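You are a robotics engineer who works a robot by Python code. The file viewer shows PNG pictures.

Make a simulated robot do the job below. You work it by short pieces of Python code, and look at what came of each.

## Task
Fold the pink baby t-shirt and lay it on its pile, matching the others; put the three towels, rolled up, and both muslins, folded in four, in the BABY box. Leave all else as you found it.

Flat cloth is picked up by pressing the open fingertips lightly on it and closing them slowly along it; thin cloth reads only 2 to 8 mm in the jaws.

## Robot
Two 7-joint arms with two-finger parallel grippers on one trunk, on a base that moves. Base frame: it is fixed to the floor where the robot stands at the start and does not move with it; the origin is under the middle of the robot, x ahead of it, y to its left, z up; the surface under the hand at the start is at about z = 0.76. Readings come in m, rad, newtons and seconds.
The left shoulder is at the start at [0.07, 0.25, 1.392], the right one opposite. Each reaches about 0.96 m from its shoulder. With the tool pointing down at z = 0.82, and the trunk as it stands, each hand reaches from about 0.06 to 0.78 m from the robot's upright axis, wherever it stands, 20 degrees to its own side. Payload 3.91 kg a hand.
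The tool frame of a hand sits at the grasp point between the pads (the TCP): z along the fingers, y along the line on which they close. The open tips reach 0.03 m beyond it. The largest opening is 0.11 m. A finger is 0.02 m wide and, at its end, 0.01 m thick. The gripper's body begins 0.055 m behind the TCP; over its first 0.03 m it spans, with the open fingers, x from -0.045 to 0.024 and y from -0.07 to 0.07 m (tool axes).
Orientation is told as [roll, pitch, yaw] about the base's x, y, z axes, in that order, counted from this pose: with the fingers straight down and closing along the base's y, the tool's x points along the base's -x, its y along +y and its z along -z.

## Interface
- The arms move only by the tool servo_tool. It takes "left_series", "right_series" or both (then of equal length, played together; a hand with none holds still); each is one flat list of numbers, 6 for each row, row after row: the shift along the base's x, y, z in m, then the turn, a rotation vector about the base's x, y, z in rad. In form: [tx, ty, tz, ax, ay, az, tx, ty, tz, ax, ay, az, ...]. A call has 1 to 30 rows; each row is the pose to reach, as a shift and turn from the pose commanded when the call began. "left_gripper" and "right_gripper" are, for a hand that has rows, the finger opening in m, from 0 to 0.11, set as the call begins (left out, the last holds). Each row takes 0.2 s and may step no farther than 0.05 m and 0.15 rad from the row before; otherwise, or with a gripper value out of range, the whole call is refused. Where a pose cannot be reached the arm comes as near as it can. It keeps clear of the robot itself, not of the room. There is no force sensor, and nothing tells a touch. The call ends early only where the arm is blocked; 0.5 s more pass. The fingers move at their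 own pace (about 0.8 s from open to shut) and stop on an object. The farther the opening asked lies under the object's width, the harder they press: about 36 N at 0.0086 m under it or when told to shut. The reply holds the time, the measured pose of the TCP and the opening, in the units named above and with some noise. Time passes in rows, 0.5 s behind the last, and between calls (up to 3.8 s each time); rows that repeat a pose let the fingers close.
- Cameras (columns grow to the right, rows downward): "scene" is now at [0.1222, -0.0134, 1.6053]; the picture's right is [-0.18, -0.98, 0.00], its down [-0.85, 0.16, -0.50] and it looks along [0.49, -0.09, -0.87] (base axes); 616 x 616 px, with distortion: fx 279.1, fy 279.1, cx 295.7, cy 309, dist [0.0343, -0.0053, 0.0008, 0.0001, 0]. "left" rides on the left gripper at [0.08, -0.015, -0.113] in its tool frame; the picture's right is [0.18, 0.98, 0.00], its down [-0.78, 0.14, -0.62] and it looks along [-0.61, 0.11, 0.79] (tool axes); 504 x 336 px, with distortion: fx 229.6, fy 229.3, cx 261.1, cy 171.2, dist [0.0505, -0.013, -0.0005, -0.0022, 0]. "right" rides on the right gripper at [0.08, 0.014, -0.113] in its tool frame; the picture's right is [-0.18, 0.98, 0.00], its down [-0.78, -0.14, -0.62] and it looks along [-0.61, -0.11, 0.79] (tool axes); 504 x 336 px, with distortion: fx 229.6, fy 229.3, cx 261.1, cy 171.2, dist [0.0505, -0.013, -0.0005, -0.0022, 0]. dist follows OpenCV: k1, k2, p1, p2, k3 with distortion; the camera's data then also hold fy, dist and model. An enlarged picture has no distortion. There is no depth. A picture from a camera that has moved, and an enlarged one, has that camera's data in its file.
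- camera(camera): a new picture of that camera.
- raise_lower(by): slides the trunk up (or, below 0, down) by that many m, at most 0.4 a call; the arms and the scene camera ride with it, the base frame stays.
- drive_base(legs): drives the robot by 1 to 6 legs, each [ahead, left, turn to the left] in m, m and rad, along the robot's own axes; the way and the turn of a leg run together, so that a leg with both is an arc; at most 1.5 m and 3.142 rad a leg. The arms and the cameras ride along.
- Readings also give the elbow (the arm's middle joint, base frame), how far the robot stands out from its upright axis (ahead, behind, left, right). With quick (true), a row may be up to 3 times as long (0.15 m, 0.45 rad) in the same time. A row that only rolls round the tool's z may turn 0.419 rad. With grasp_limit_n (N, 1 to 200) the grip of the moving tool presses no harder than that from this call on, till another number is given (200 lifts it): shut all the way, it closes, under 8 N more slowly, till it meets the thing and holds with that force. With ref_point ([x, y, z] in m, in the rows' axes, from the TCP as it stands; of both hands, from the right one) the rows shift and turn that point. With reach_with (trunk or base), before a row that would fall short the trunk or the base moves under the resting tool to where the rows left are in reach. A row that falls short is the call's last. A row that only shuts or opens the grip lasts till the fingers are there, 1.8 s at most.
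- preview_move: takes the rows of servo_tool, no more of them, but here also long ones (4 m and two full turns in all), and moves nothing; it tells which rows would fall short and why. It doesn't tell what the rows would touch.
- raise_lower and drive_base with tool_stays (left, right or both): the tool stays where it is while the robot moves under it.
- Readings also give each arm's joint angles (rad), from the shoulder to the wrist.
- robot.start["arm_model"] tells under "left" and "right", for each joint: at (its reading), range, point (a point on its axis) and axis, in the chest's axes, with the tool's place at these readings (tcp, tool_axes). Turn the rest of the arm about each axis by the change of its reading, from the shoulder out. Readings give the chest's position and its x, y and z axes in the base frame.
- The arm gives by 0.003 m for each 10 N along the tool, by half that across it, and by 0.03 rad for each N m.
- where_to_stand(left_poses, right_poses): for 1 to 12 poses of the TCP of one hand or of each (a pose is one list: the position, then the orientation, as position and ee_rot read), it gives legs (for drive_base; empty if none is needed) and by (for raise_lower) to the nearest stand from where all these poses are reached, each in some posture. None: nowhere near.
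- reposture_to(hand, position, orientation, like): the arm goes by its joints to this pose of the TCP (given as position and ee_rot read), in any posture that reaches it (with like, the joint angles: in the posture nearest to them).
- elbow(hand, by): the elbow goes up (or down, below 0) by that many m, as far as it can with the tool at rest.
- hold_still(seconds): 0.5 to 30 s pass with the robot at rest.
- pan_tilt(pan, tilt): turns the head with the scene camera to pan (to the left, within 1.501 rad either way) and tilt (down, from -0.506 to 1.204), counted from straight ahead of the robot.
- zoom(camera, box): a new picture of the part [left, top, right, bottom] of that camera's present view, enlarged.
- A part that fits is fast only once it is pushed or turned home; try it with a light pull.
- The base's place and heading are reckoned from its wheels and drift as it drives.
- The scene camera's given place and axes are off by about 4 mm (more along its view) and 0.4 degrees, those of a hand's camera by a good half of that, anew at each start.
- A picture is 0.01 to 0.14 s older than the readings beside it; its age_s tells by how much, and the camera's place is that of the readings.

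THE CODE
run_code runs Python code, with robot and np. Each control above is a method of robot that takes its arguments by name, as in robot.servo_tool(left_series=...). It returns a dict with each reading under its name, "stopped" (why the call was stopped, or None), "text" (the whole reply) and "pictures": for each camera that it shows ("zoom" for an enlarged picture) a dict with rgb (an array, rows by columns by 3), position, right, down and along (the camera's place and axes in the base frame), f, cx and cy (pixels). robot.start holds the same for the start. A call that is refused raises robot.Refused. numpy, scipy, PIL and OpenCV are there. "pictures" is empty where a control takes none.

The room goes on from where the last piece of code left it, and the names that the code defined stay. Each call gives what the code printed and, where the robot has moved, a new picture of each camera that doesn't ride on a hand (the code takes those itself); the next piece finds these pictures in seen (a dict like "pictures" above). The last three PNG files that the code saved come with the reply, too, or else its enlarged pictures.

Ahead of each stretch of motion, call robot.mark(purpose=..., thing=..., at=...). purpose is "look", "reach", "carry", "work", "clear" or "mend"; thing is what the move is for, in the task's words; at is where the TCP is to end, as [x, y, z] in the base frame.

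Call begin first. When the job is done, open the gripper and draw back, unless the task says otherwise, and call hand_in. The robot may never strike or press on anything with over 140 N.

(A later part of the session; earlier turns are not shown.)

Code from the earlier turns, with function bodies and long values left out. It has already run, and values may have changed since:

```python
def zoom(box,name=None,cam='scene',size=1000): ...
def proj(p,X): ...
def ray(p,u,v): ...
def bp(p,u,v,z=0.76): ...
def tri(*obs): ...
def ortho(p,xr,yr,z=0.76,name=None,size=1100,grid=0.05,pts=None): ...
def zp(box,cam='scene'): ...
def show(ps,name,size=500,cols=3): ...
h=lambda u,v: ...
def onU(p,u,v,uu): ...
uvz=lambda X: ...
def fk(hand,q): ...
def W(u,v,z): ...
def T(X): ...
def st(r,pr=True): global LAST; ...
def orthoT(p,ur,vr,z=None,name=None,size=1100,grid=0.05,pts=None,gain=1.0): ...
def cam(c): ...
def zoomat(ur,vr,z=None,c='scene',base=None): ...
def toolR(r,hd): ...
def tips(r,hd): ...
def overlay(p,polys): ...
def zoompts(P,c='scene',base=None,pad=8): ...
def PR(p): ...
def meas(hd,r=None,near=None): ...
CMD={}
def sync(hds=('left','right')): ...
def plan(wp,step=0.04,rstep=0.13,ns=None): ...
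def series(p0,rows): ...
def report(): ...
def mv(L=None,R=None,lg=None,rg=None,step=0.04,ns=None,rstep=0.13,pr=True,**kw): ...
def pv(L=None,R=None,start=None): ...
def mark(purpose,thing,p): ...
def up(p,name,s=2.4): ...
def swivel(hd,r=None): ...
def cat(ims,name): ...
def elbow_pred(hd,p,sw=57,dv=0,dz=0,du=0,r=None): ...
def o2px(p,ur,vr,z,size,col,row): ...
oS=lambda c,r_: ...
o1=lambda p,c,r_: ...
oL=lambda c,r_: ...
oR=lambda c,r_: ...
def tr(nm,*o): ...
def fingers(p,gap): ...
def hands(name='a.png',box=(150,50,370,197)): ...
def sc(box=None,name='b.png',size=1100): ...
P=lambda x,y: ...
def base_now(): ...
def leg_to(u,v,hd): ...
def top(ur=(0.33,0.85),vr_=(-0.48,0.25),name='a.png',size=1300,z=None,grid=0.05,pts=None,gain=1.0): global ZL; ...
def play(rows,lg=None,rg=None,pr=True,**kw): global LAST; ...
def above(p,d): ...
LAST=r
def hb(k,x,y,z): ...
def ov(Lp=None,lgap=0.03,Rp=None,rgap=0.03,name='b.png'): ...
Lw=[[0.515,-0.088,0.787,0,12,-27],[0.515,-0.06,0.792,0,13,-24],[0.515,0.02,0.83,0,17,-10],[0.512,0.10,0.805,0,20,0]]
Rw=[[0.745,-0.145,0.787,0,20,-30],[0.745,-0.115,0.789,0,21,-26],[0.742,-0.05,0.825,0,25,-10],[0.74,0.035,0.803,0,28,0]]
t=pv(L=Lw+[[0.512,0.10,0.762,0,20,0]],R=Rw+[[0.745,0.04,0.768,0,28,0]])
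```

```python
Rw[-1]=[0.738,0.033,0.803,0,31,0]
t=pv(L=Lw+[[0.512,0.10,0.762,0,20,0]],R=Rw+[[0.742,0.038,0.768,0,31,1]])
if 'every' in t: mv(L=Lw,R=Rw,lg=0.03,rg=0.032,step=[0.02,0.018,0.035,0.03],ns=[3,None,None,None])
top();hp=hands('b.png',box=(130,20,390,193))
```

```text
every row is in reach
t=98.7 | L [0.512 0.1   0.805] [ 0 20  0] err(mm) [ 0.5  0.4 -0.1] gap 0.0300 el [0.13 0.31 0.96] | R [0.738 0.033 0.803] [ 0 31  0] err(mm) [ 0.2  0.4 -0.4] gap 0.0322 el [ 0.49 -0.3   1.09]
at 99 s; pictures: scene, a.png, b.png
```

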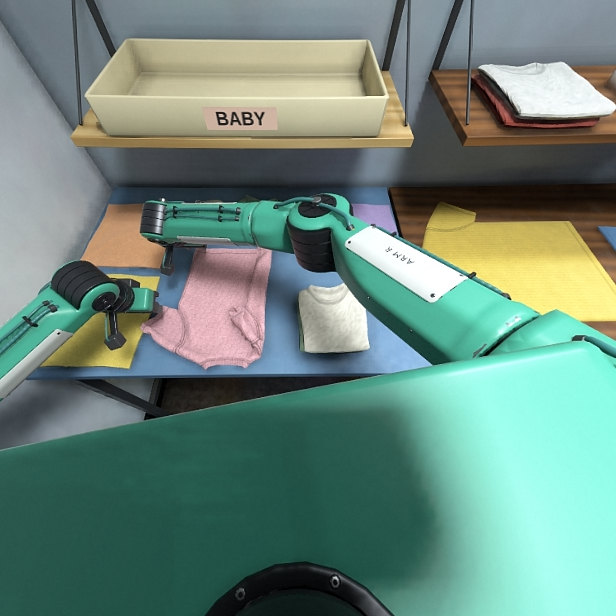

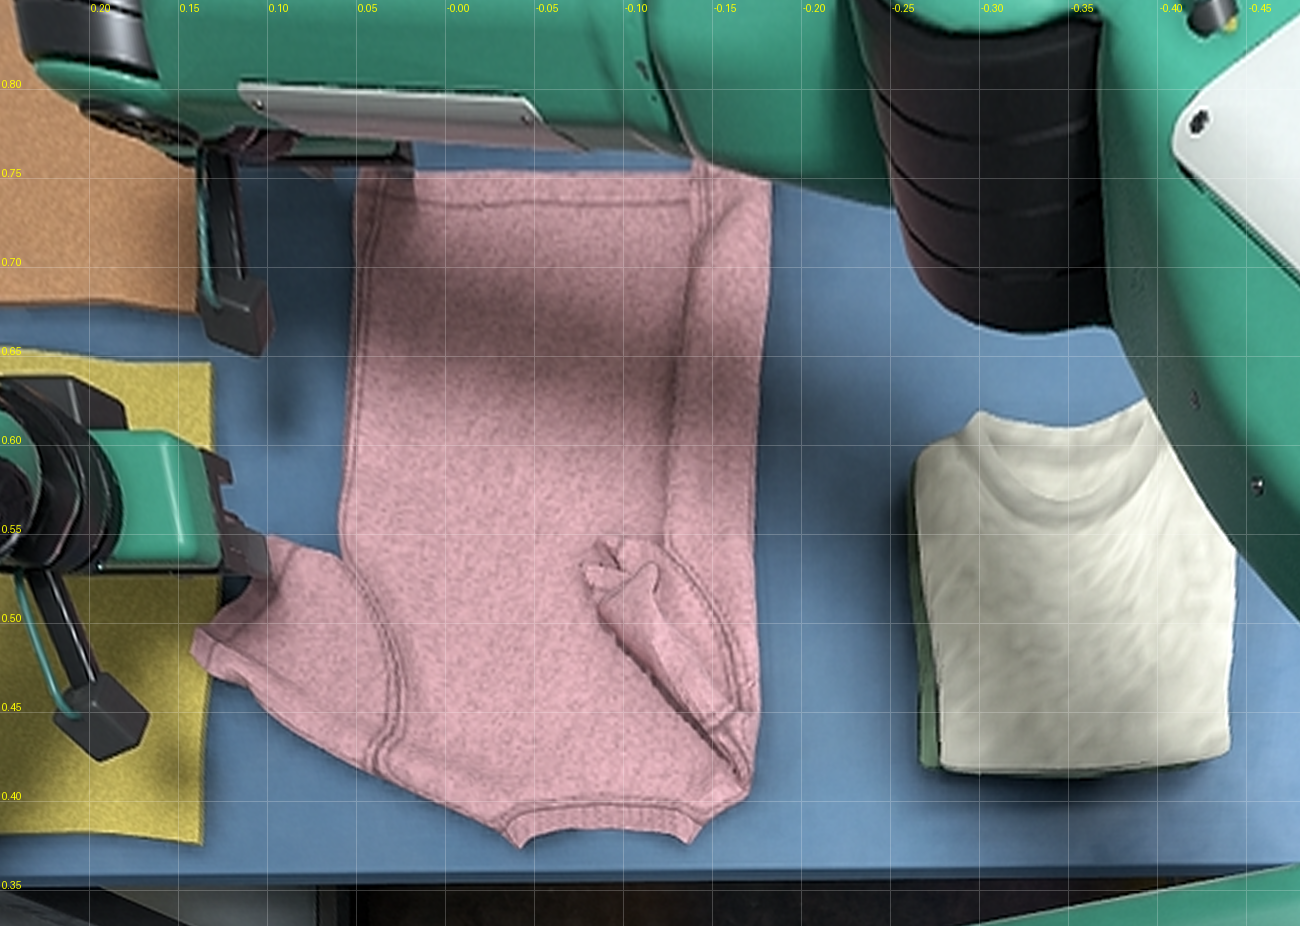

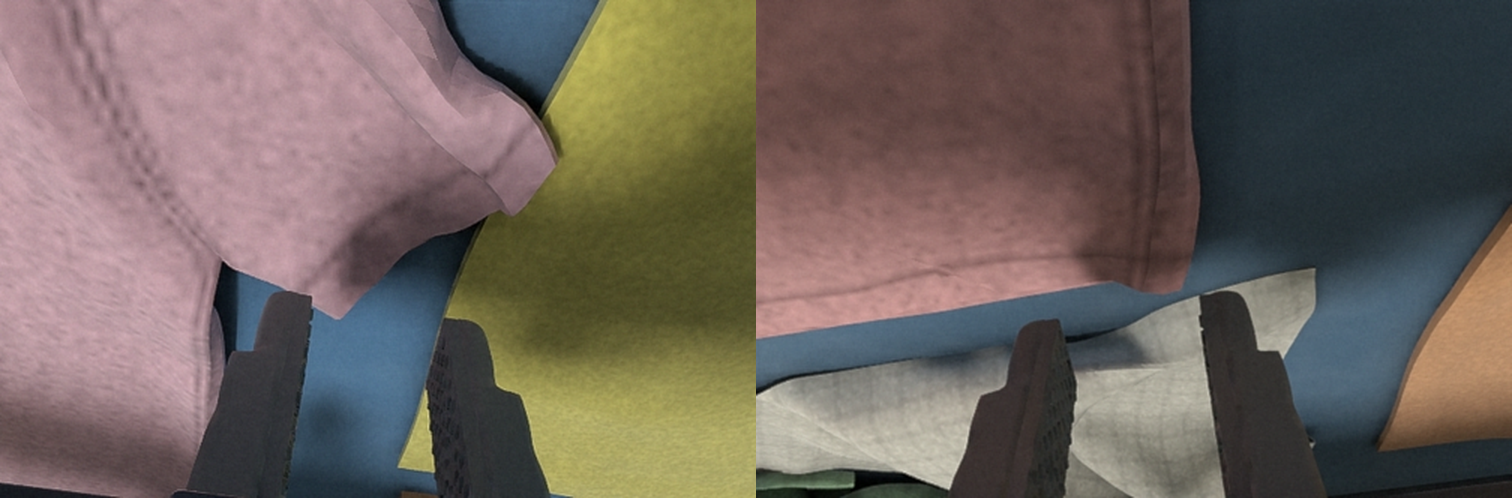

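```python
for q in((340,317,0.76),(420,245,0.762),(485,222,0.758),(440,330,0.758)):print(q,np.round(hb(0,*q),3))
for q in((1182,290,0.767),(1198,180,0.767),(1192,100,0.765)):print(q,np.round(hb(1,*q),3))
Lg=[0.522,0.097,0.7625,0,20,0];Rg=[0.741,0.037,0.769,0,31,1]
ov(Lg,0.03,Rg,0.032)
```

```text
(340, 317, 0.76) [0.556 0.093 0.76 ]
(420, 245, 0.762) [0.519 0.111 0.762]
(485, 222, 0.758) [0.51  0.128 0.758]
(440, 330, 0.758) [0.557 0.127 0.758]
(1182, 290, 0.767) [0.775 0.045 0.767]
(1198, 180, 0.767) [0.728 0.053 0.767]
(1192, 100, 0.765) [0.706 0.053 0.765]
at 99 s; pictures: b.png
```

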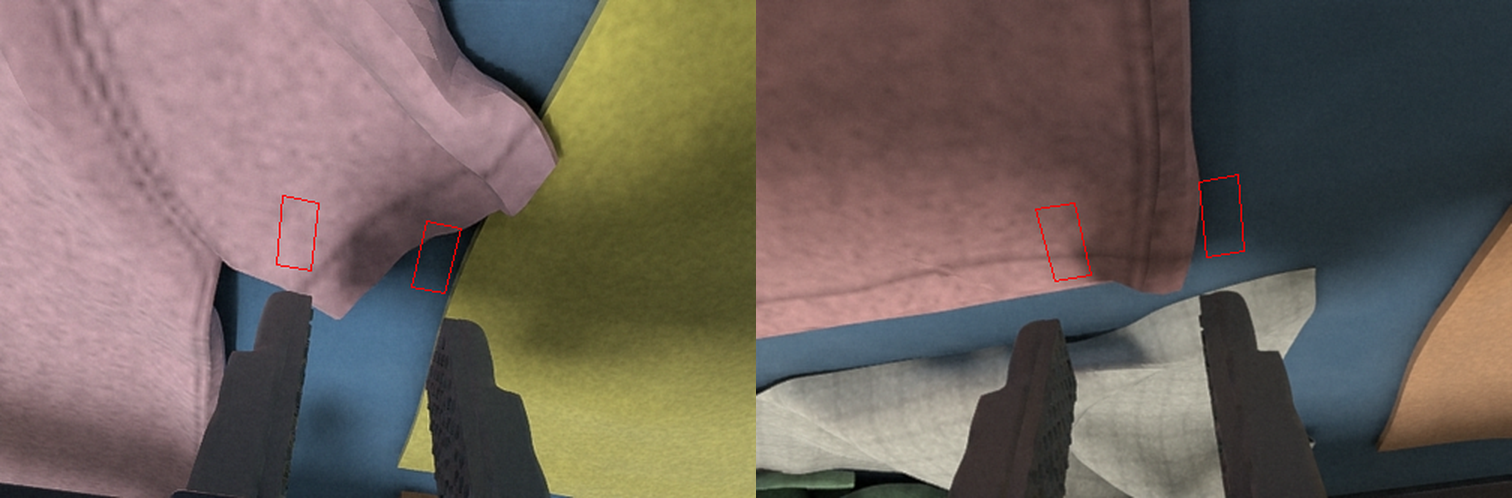

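```python
Lg=[0.514,0.097,0.7625,0,18,0];Rg=[0.742,0.0405,0.770,0,32,2]
t=pv(L=[Lg],R=[Rg])
mark('reach','pink baby t-shirt',Lg)
if 'every' in t:
    mv(L=[above(Lg,0.014),Lg],R=[above(Rg,0.012),Rg],step=[0.02,0.008])
    hp=hands('a.png')
    e=meas('right')[2]-CMD['right'][2]
    if e<0.0015: Rg[2]-=0.003
    mv(L=[Lg],R=[Rg],lg=0,rg=0,ns=[3],grasp_limit_n=30)
    hp=hands('b.png',box=(190,90,330,183))
```

```text
every row is in reach
t=100.0 | L [0.514 0.098 0.764] [ 0 18  0] err(mm) [-0.1  0.6  1.9] gap 0.0300 el [0.14 0.3  0.95] | R [0.742 0.041 0.773] [ 0 32  2] err(mm) [-0.4  0.8  2.6] gap 0.0322 el [ 0.47 -0.29  1.07] 
t=101.5 | L [0.514 0.097 0.764] [ 0 18  0] err(mm) [0.2 0.  1.9] gap 0.0026 el [0.14 0.3  0.95] | R [0.742 0.042 0.772] [ 0 32  2] err(mm) [0.1 1.1 2.4] gap 0.0022 el [ 0.47 -0.29  1.07]
at 102 s; pictures: scene, a.png, b.png
```

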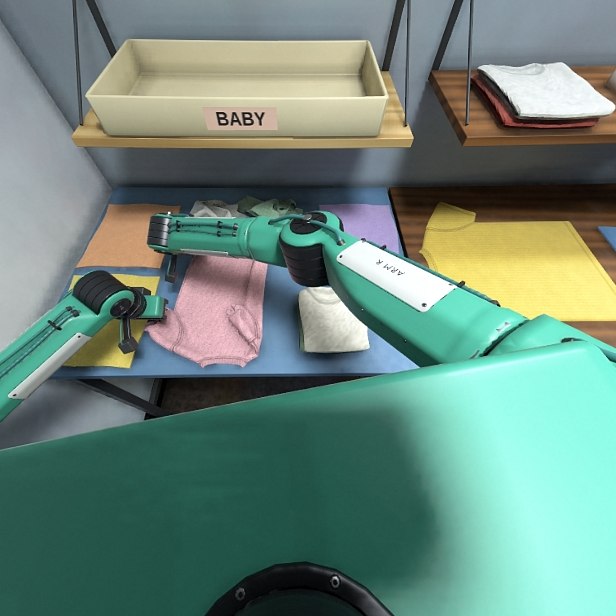

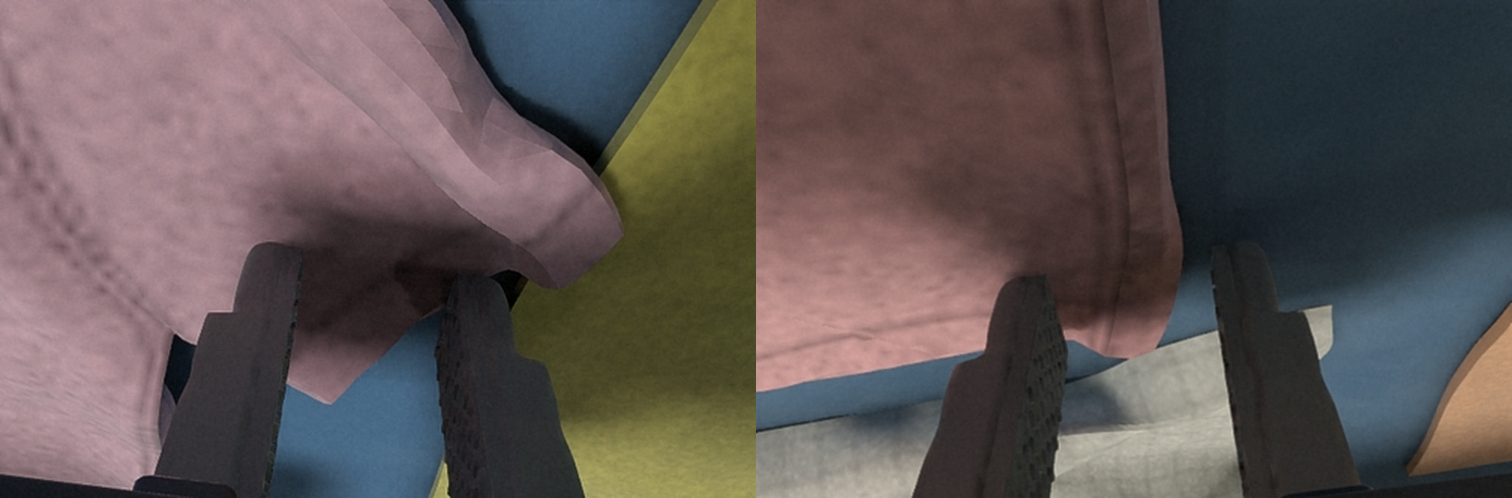

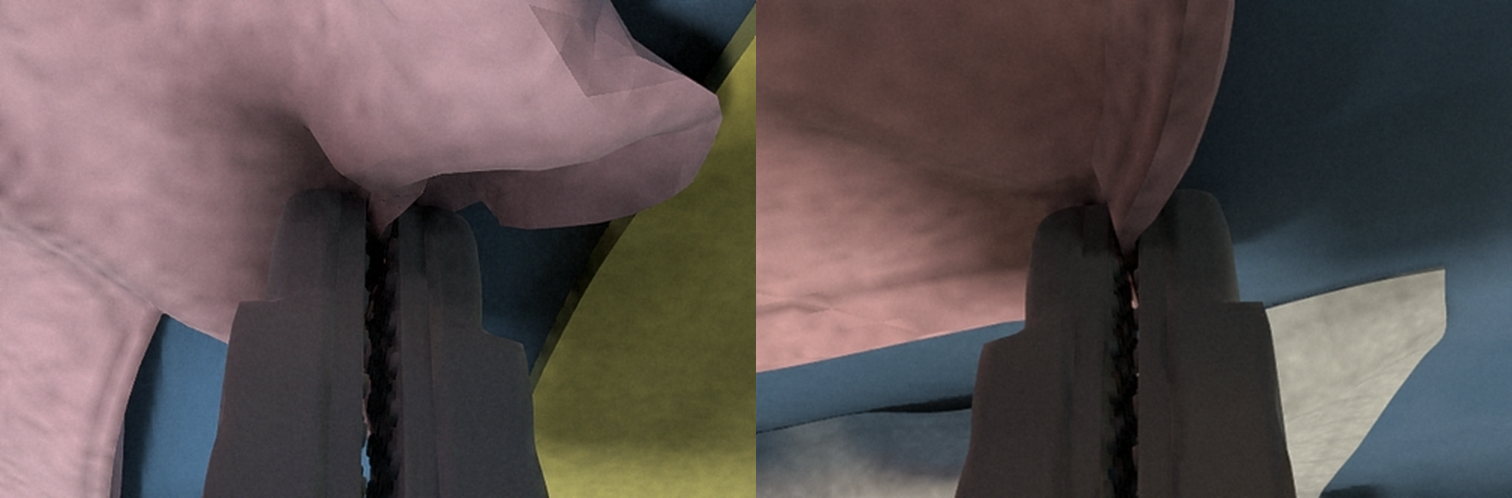

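```python
top(name='c.png')
Lw=[[0.514,0.082,0.805,0,18,5],[0.514,0.035,0.84,0,20,11],[0.513,-0.02,0.837,0,21,18],[0.513,-0.072,0.796,0,22,25]]
Rw=[[0.742,0.033,0.788,0,30,6],[0.743,0.016,0.805,0,26,14],[0.744,-0.005,0.804,0,23,22],[0.745,-0.025,0.788,0,20,30]]
t=pv(L=Lw,R=Rw)
mark('work','pink baby t-shirt',Lw[-1])
if 'every' in t: mv(L=Lw,R=Rw,step=0.022)
top();hp=hands('b.png',box=(0,0,504,336))
```

```text
every row is in reach
t=104.7 | L [ 0.513 -0.072  0.796] [ 0 22 25] err(mm) [ 0.4  0.1 -0.3] gap 0.0022 el [0.29 0.17 0.91] | R [ 0.744 -0.025  0.788] [ 0 20 30] err(mm) [-0.6  0.2  0.1] gap 0.0022 el [ 0.53 -0.47  1.05]
at 105 s; pictures: scene, c.png, a.png, b.png
```

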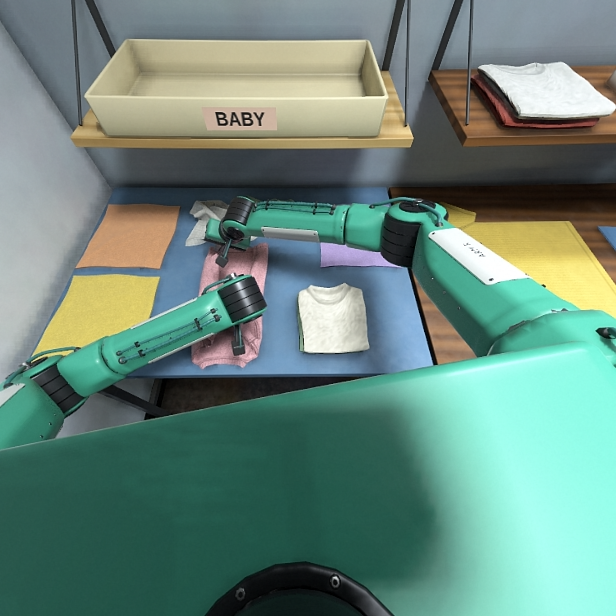

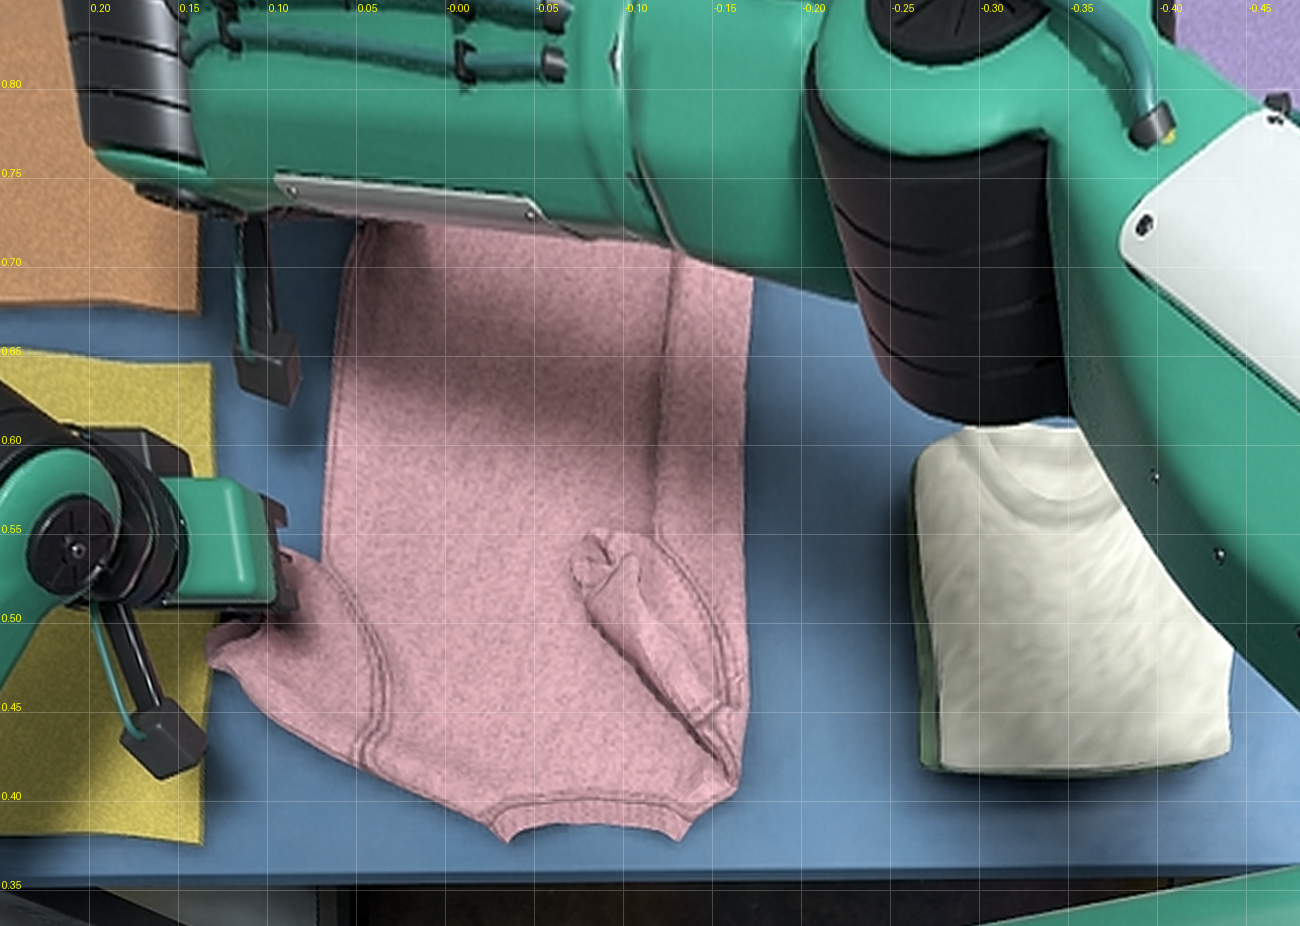

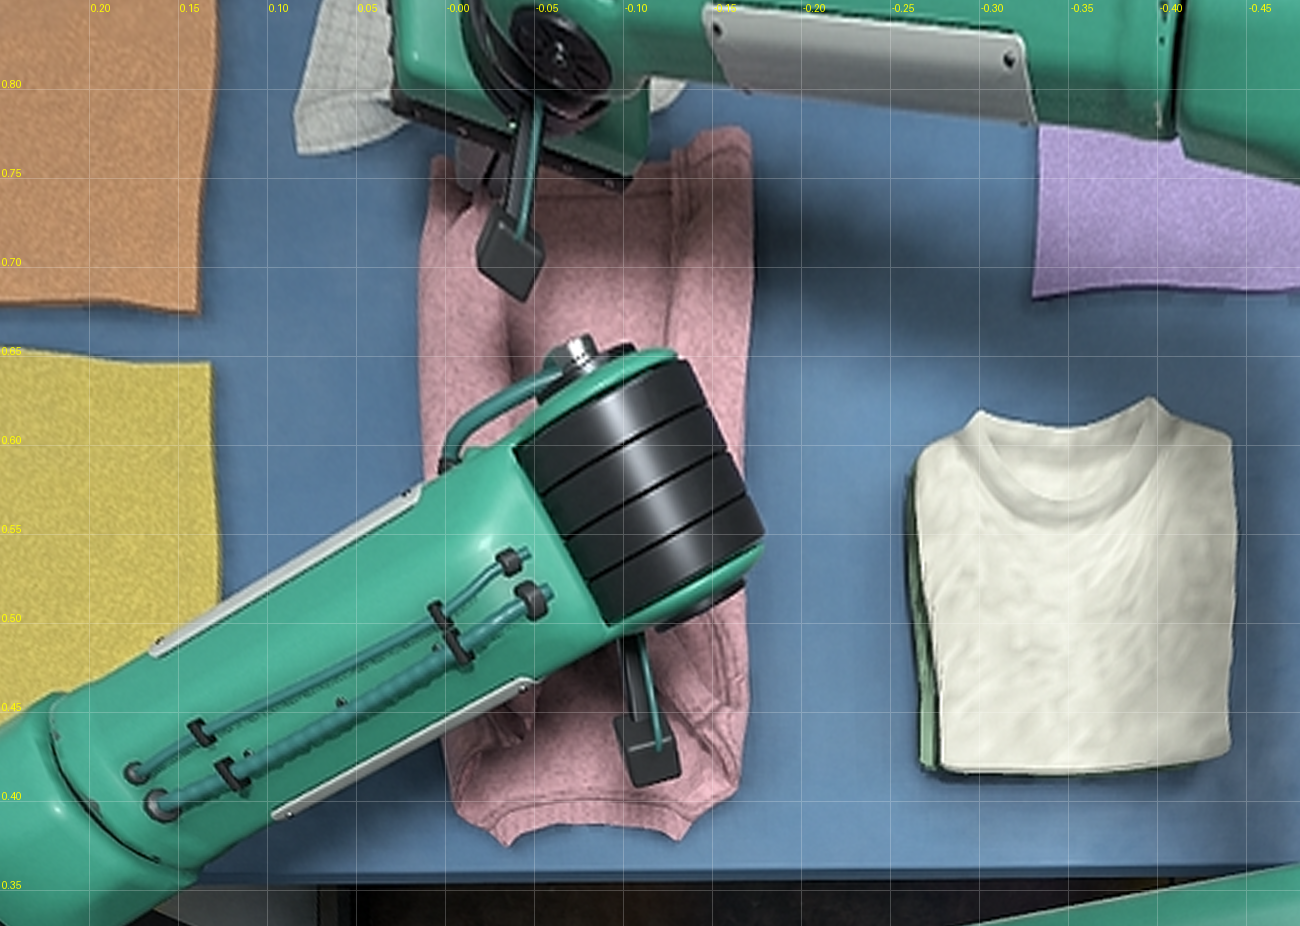

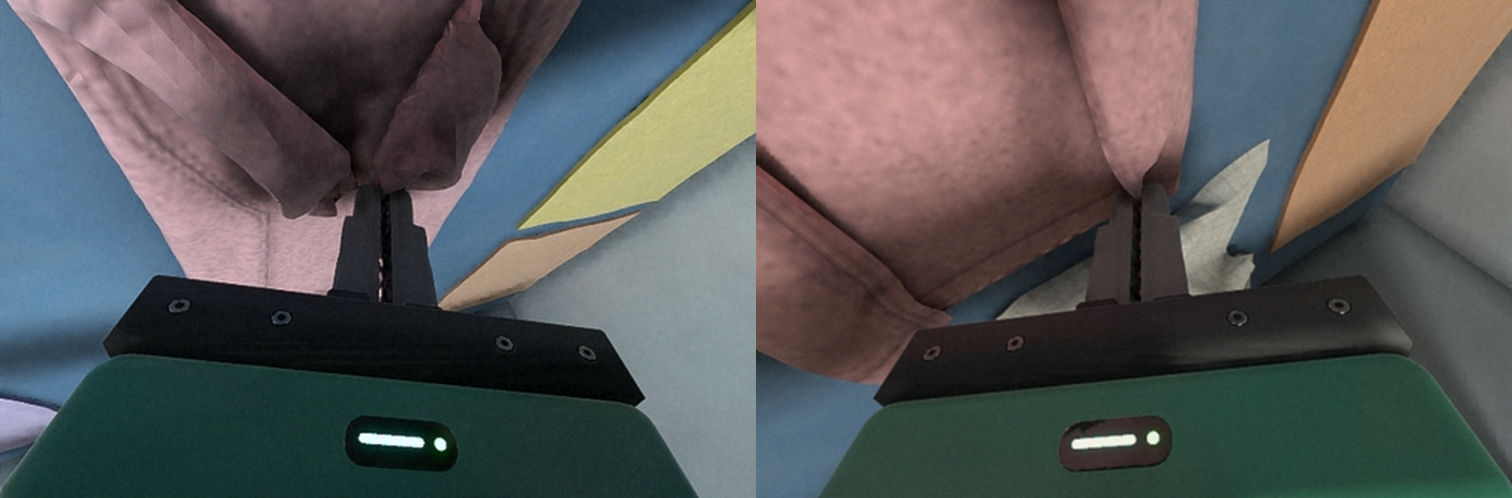

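```python
mark('work','pink baby t-shirt',[0.748,-0.037,0.786,0,20,30])
mv(L=[[0.513,-0.072,0.792,0,22,25]],R=[[0.748,-0.037,0.786,0,20,30]],ns=[2],pr=False)
Lw=[[0.513,-0.076,0.794,0,22,25],[0.513,-0.09,0.812,-5,20,20],[0.46,-0.02,0.85,-50,10,-5],[0.405,-0.022,0.815,-90,0,-20]]
Rw=[[0.748,-0.041,0.787,0,20,30],[0.748,-0.072,0.792,5,20,28],[0.60,-0.17,0.86,50,10,22],[0.41,-0.15,0.82,90,0,20]]
print(elbow_pred('left',Lw[-1],55),elbow_pred('right',Rw[-1],55))
t=pv(L=Lw,R=Rw)
mark('reach','pink baby t-shirt',Lw[-1])
if 'every' in t: mv(L=Lw,R=Rw,lg=0.032,rg=0.032,step=[0.02,0.018,0.04,0.04],ns=[3,None,None,None],rstep=0.14)
top();hp=hands('b.png',box=(130,20,390,193))
```

```text
(array([0.129, 0.28 , 0.922]), np.float64(0.386), np.float64(1.61)) (array([ 0.446, -0.58 ,  0.927]), np.float64(0.41), np.float64(1.49))
every row is in reach
t=110.1 | L [ 0.405 -0.022  0.814] [-90   0 -20] err(mm) [ 0.1  0.3 -0.6] gap 0.0326 el [0.17 0.34 1.02] | R [ 0.409 -0.149  0.82 ] [90  0 20] err(mm) [-0.8  1.   0.4] gap 0.0322 el [ 0.55 -0.55  1.12]
at 110 s; pictures: scene, a.png, b.png
```

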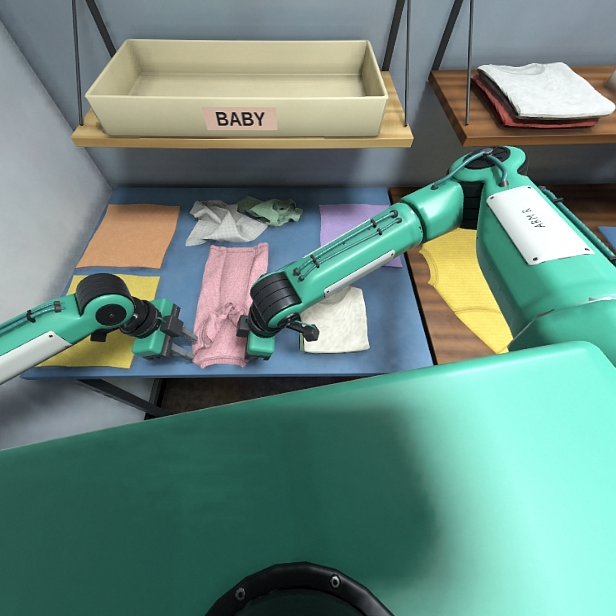

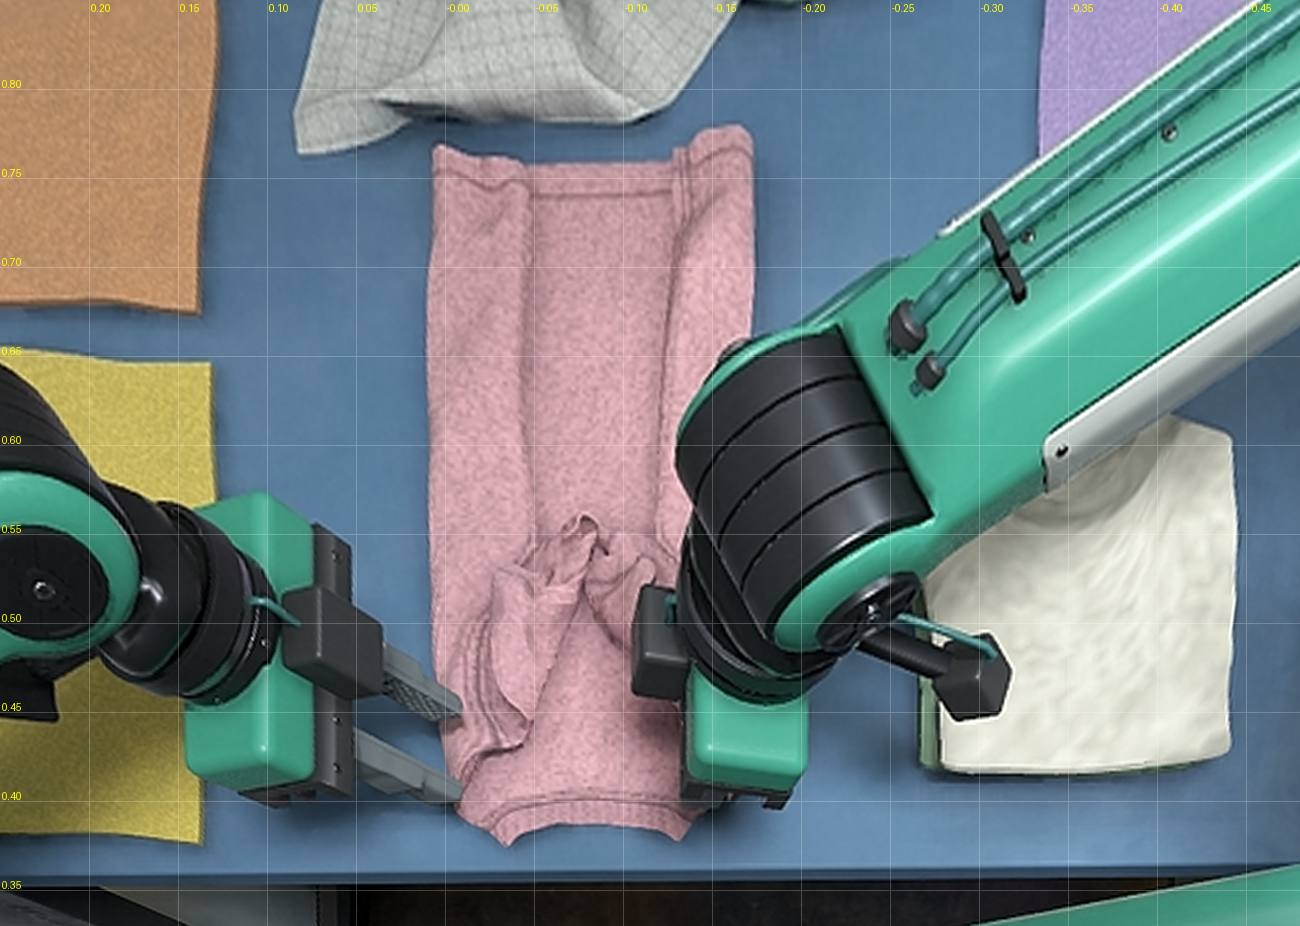

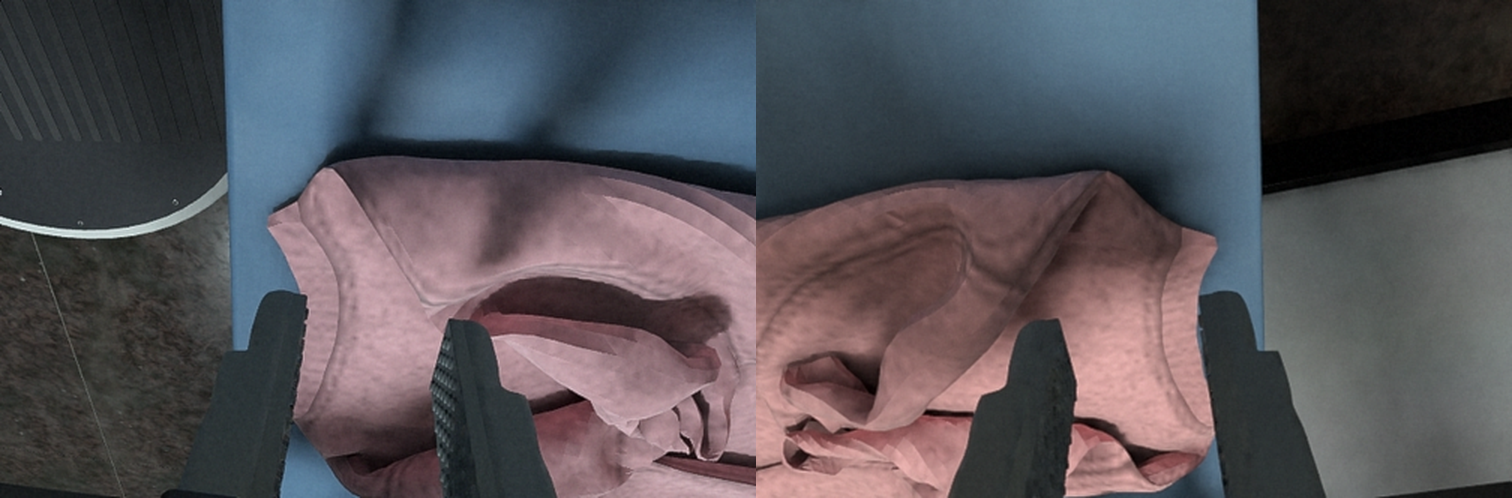

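```python
print(LAST['stands out'],LAST['left_joint angles'],swivel('left'),swivel('right'))
mark('reach','pink baby t-shirt',CMD['left'])
r=robot.drive_base(legs=[leg_to(0.035,-0.35,0.185)],tool_stays='both');LAST=r;print(r['stopped'],base_now());report();sync()
print(LAST['stands out'],swivel('left'),swivel('right'))
hp=hands('b.png',box=(130,20,390,193))
for q in((268,215,0.758),(300,205,0.76),(328,167,0.77),(420,300,0.775),(380,157,0.768)):print(q,np.round(hb(0,*q),3))
for q in((1217,238,0.762),(1183,228,0.764),(1108,171,0.775),(1000,290,0.78),(1000,182,0.772)):print(q,np.round(hb(1,*q),3))
Lg=[0.406,-0.018,0.7625,-90,0,-20];Rg=[0.418,-0.154,0.768,90,0,20]
ov(Lg,0.0326,Rg,0.0322)
```

```text
[0.52, 0.29, 0.65, 0.44] [0.723, 0.981, -1.119, 2.21, 1.257, -1.321, -0.667] 75.73853882080394 95.43148418019408
None (np.float64(0.03331347511331431), np.float64(-0.34436971756511137), 0.186)
t=112.4 | L [ 0.405 -0.021  0.815] [-90   0 -20] err(mm) [-0.1  0.9  0.2] gap 0.0326 el [0.12 0.28 1.06] | R [ 0.409 -0.148  0.82 ] [90  0 20] err(mm) [-1.   1.5  0. ] gap 0.0322 el [ 0.54 -0.56  1.12] 
[0.54, 0.29, 0.69, 0.37] 82.62189722582266 93.46338576435438
(268, 215, 0.758) [ 0.371 -0.037  0.758]
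(300, 205, 0.76) [ 0.38 -0.03  0.76]
(328, 167, 0.77) [ 0.387 -0.008  0.77 ]
(420, 300, 0.775) [ 0.42  -0.045  0.775]
(380, 157, 0.768) [ 0.4   -0.004  0.768]
(1217, 238, 0.762) [ 0.384 -0.123  0.762]
(1183, 228, 0.764) [ 0.394 -0.131  0.764]
(1108, 171, 0.775) [ 0.411 -0.164  0.775]
(1000, 290, 0.78) [ 0.45  -0.134  0.78 ]
(1000, 182, 0.772) [ 0.44  -0.164  0.772]
at 112 s; pictures: scene, b.png
```

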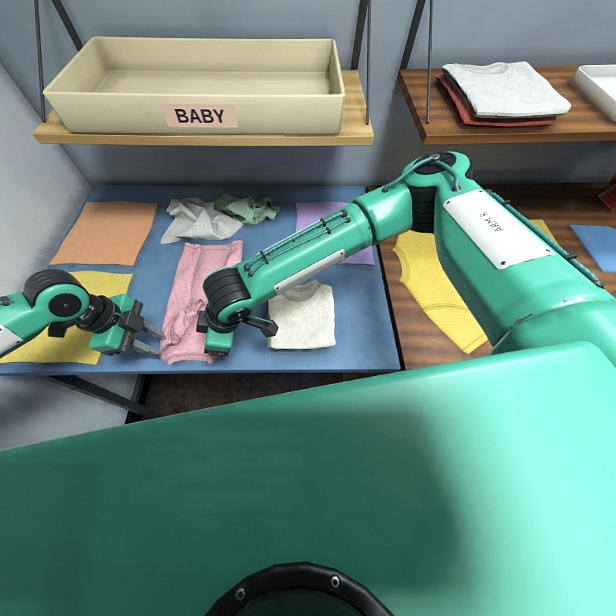

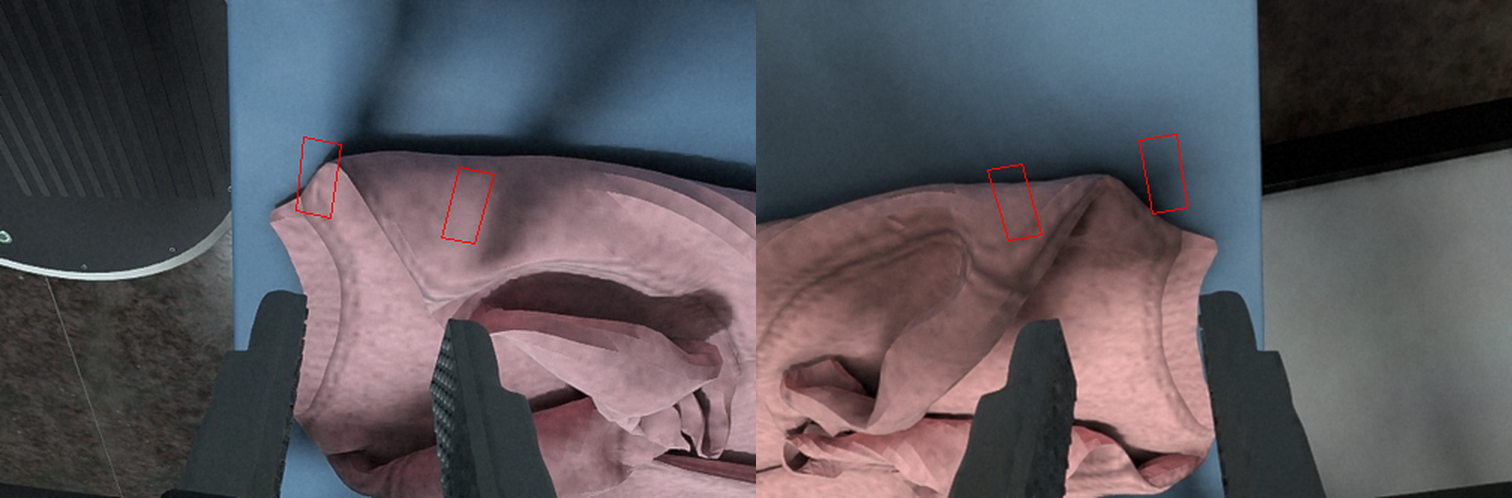

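```python
Lg=[0.393,-0.021,0.7625,-90,0,-20];Rg=[0.414,-0.148,0.767,90,0,20]
t=pv(L=[Lg],R=[Rg])
mark('reach','pink baby t-shirt',Lg)
if 'every' in t:
    mv(L=[above(Lg,0.02),Lg],R=[above(Rg,0.02),Rg],step=[0.02,0.009])
    hp=hands('a.png')
    for hd,g in(('left',Lg),('right',Rg)):
        e=meas(hd)[2]-CMD[hd][2]
        g[2]+= -0.003 if e<0.001 else max(0,e-0.004)
    mv(L=[Lg],R=[Rg],lg=0,rg=0,ns=[3],grasp_limit_n=30)
    hp=hands('b.png',box=(190,90,330,183))
```

```text
every row is in reach
t=113.7 | L [ 0.394 -0.021  0.766] [-90   1 -20] err(mm) [ 0.7 -0.2  3.6] gap 0.0322 el [0.11 0.28 1.04] | R [ 0.414 -0.147  0.771] [90  0 20] err(mm) [0.1 0.6 3.9] gap 0.0322 el [ 0.53 -0.56  1.08] 
t=115.5 | L [ 0.395 -0.021  0.767] [-90   1 -20] err(mm) [ 1.5 -0.   4. ] gap 0.0000 el [0.11 0.28 1.04] | R [ 0.415 -0.147  0.771] [90  0 20] err(mm) [0.9 1.1 4. ] gap 0.0019 el [ 0.53 -0.56  1.09]
at 116 s; pictures: scene, a.png, b.png
```

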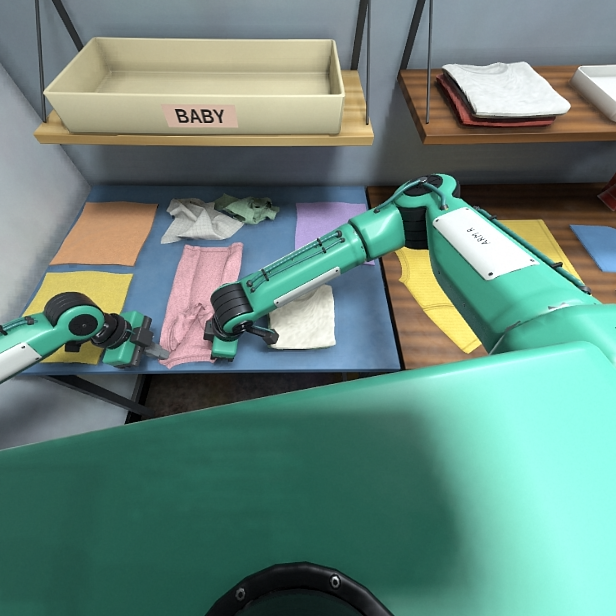

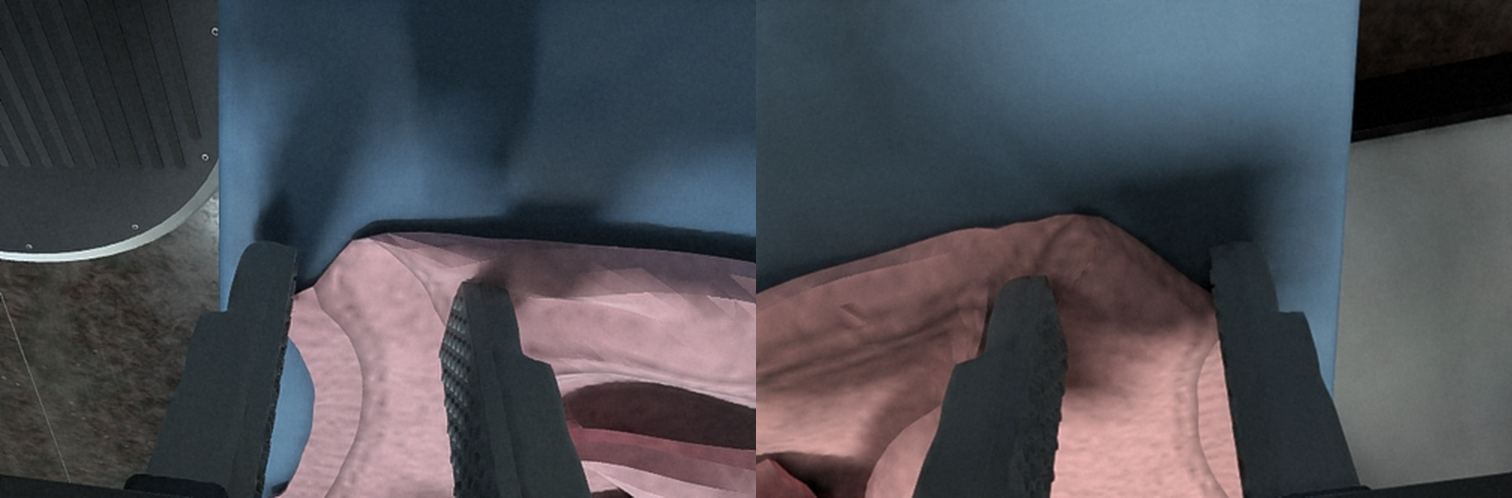

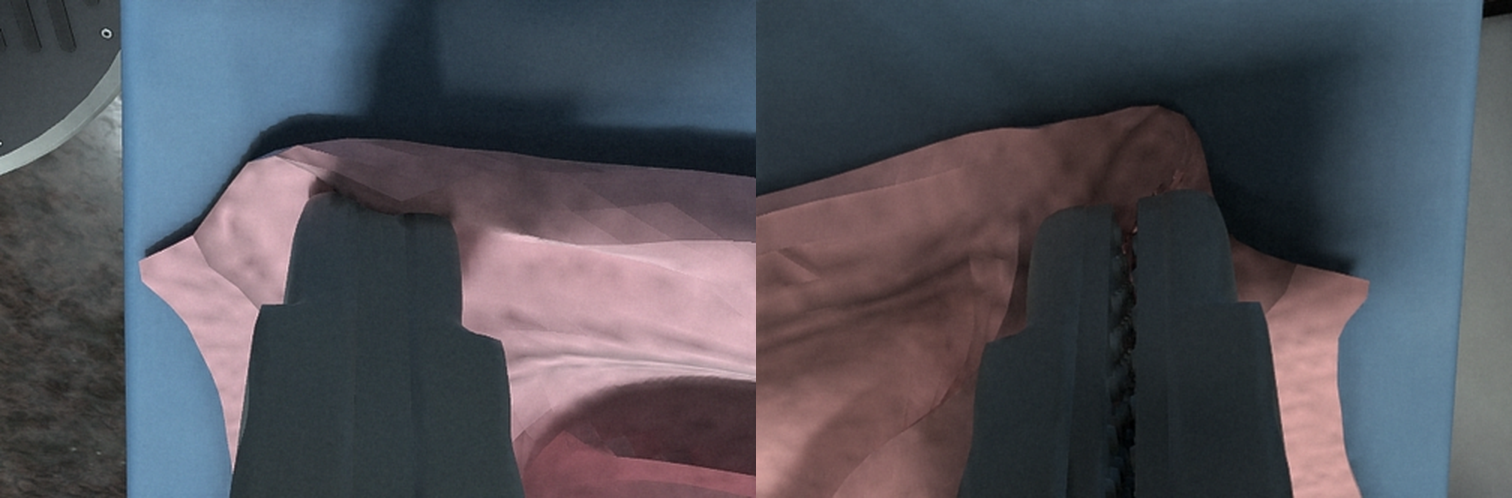

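```python
Lg=[0.388,-0.021,0.7625,-90,6,-20]
mark('mend','pink baby t-shirt',Lg)
mv(L=[[0.391,-0.021,0.776,-90,3,-20]],ns=[1],pr=False)
mv(L=[[0.388,-0.021,0.775,-90,6,-20],Lg],lg=0.036,ns=[2,2])
hp=hands('a.png')
mv(L=[Lg],lg=0,ns=[3],grasp_limit_n=30)
hp=hands('b.png',box=(190,90,330,183))
```

```text
t=117.4 | L [ 0.388 -0.021  0.766] [-90   6 -20] err(mm) [0.1 0.2 3.1] gap 0.0359 el [0.09 0.29 1.05] | R [ 0.415 -0.147  0.771] [90  0 20] err(mm) [0.8 1.1 4. ] gap 0.0019 el [ 0.53 -0.56  1.09] 
t=119.2 | L [ 0.389 -0.021  0.766] [-90   6 -20] err(mm) [0.6 0.2 3.2] gap 0.0030 el [0.09 0.29 1.05] | R [ 0.415 -0.147  0.771] [90  0 20] err(mm) [0.7 1.1 4. ] gap 0.0019 el [ 0.53 -0.56  1.09]
at 119 s; pictures: scene, a.png, b.png
```

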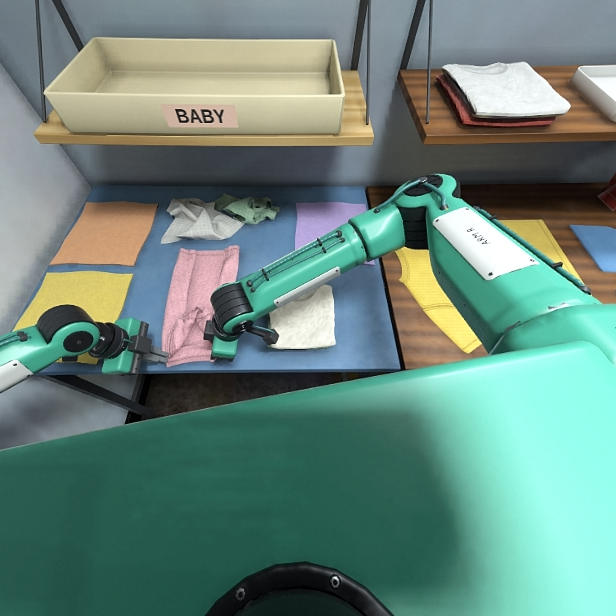

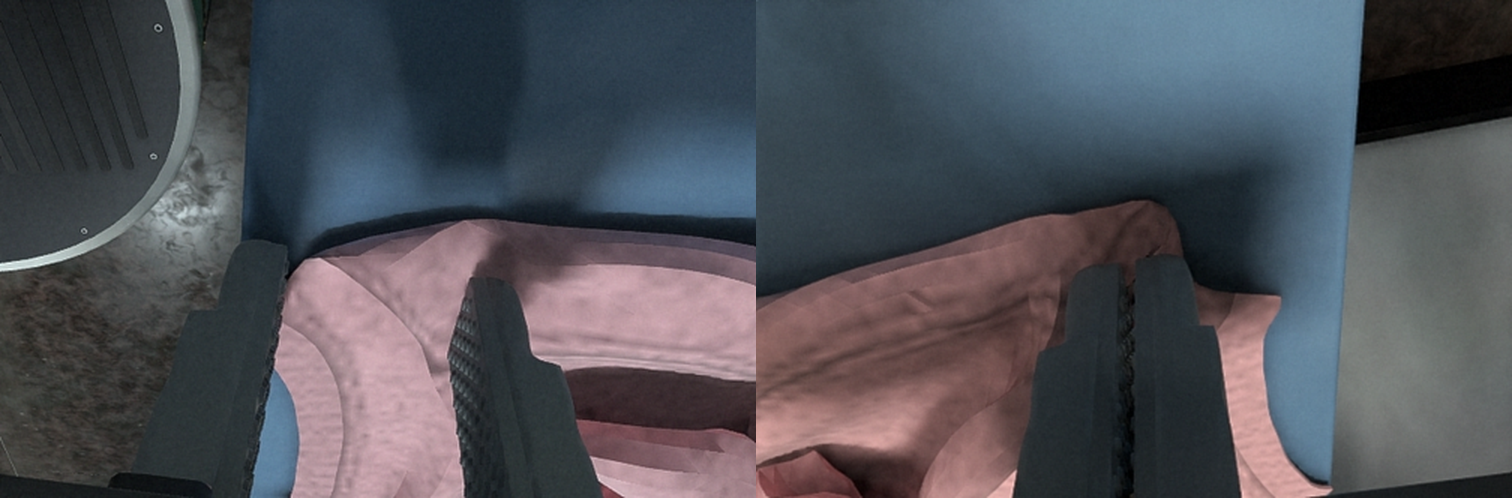

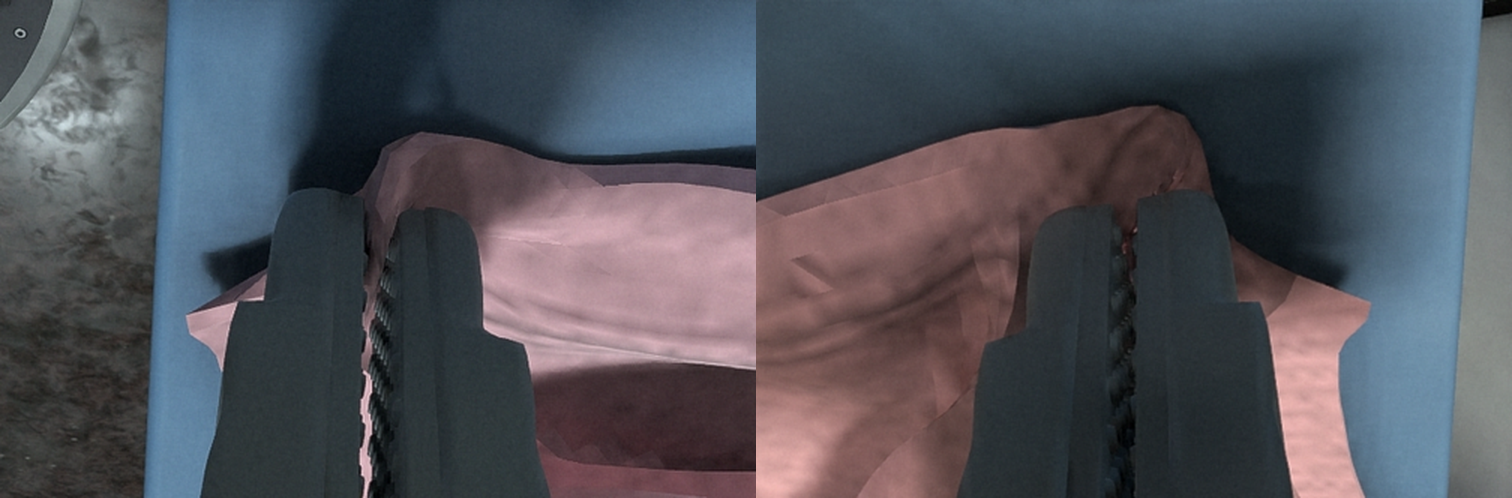

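```python
top((0.33,0.83),(-0.3,0.2),size=1000)
```

```text
at 119 s; pictures: a.png
```

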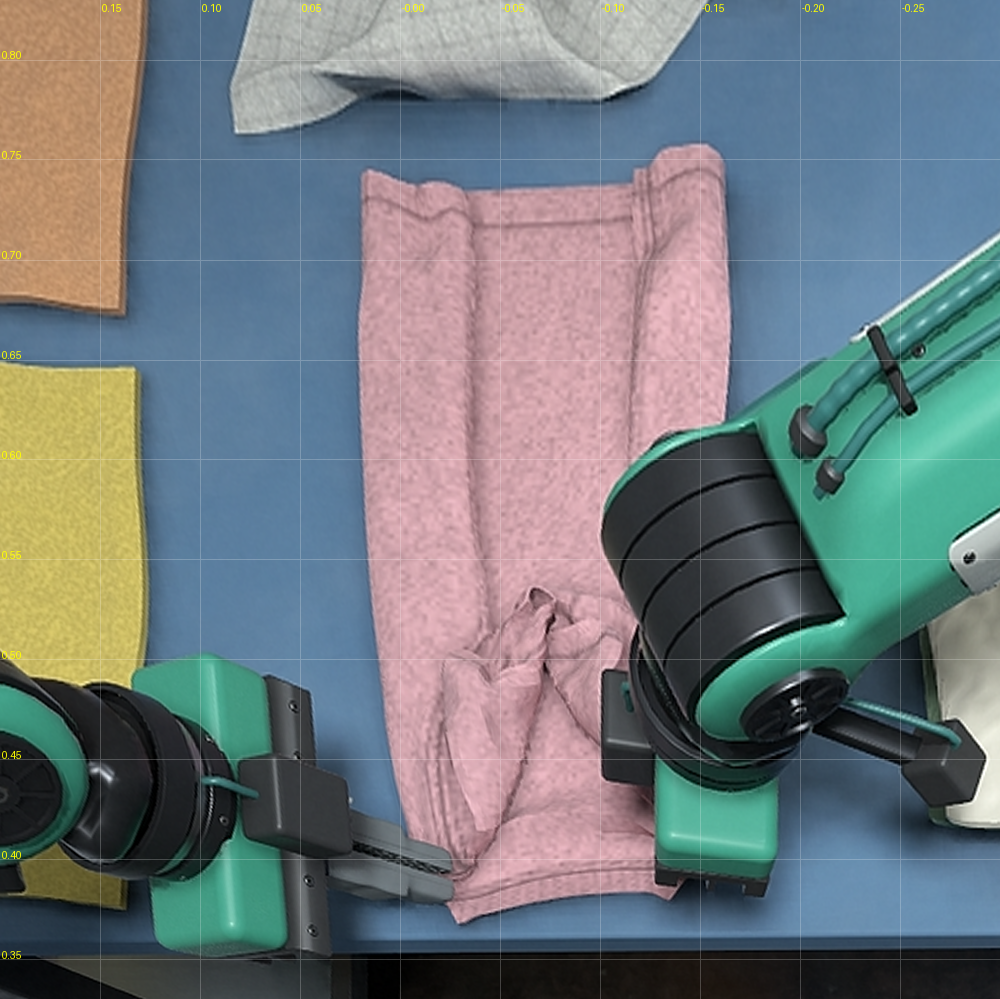

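```python
Lw=[[0.41,-0.020,0.812,-90,14,-20],[0.47,-0.018,0.872,-90,18,-18],[0.545,-0.016,0.905,-90,14,-17],[0.625,-0.014,0.868,-90,8,-17],[0.697,-0.012,0.797,-90,3,-17]]
Rw=[[0.435,-0.147,0.817,90,12,20],[0.493,-0.146,0.877,90,18,18],[0.568,-0.144,0.91,90,14,17],[0.648,-0.143,0.873,90,8,17],[0.72,-0.141,0.802,90,3,17]]
print([elbow_pred('left',w,88)[0] for w in Lw])
t=pv(L=Lw,R=Rw)
mark('work','pink baby t-shirt',Lw[-1])
if 'every' in t: mv(L=Lw,R=Rw,step=0.026)
top((0.33,0.83),(-0.3,0.2),size=1000);hp=hands('b.png',box=(100,20,400,220))
```

```text
[array([0.085, 0.296, 1.077]), array([0.133, 0.297, 1.111]), array([0.205, 0.279, 1.135]), array([0.278, 0.236, 1.12 ]), array([0.344, 0.168, 1.088])]
every row is in reach
t=123.5 | L [ 0.697 -0.012  0.797] [-90   3 -17] err(mm) [-0.3  0.1  0. ] gap 0.0026 el [0.33 0.15 1.02] | R [ 0.719 -0.141  0.802] [90  3 17] err(mm) [-0.7  0.5  0.5] gap 0.0019 el [ 0.53 -0.52  1.1 ]
at 124 s; pictures: scene, a.png, b.png
```

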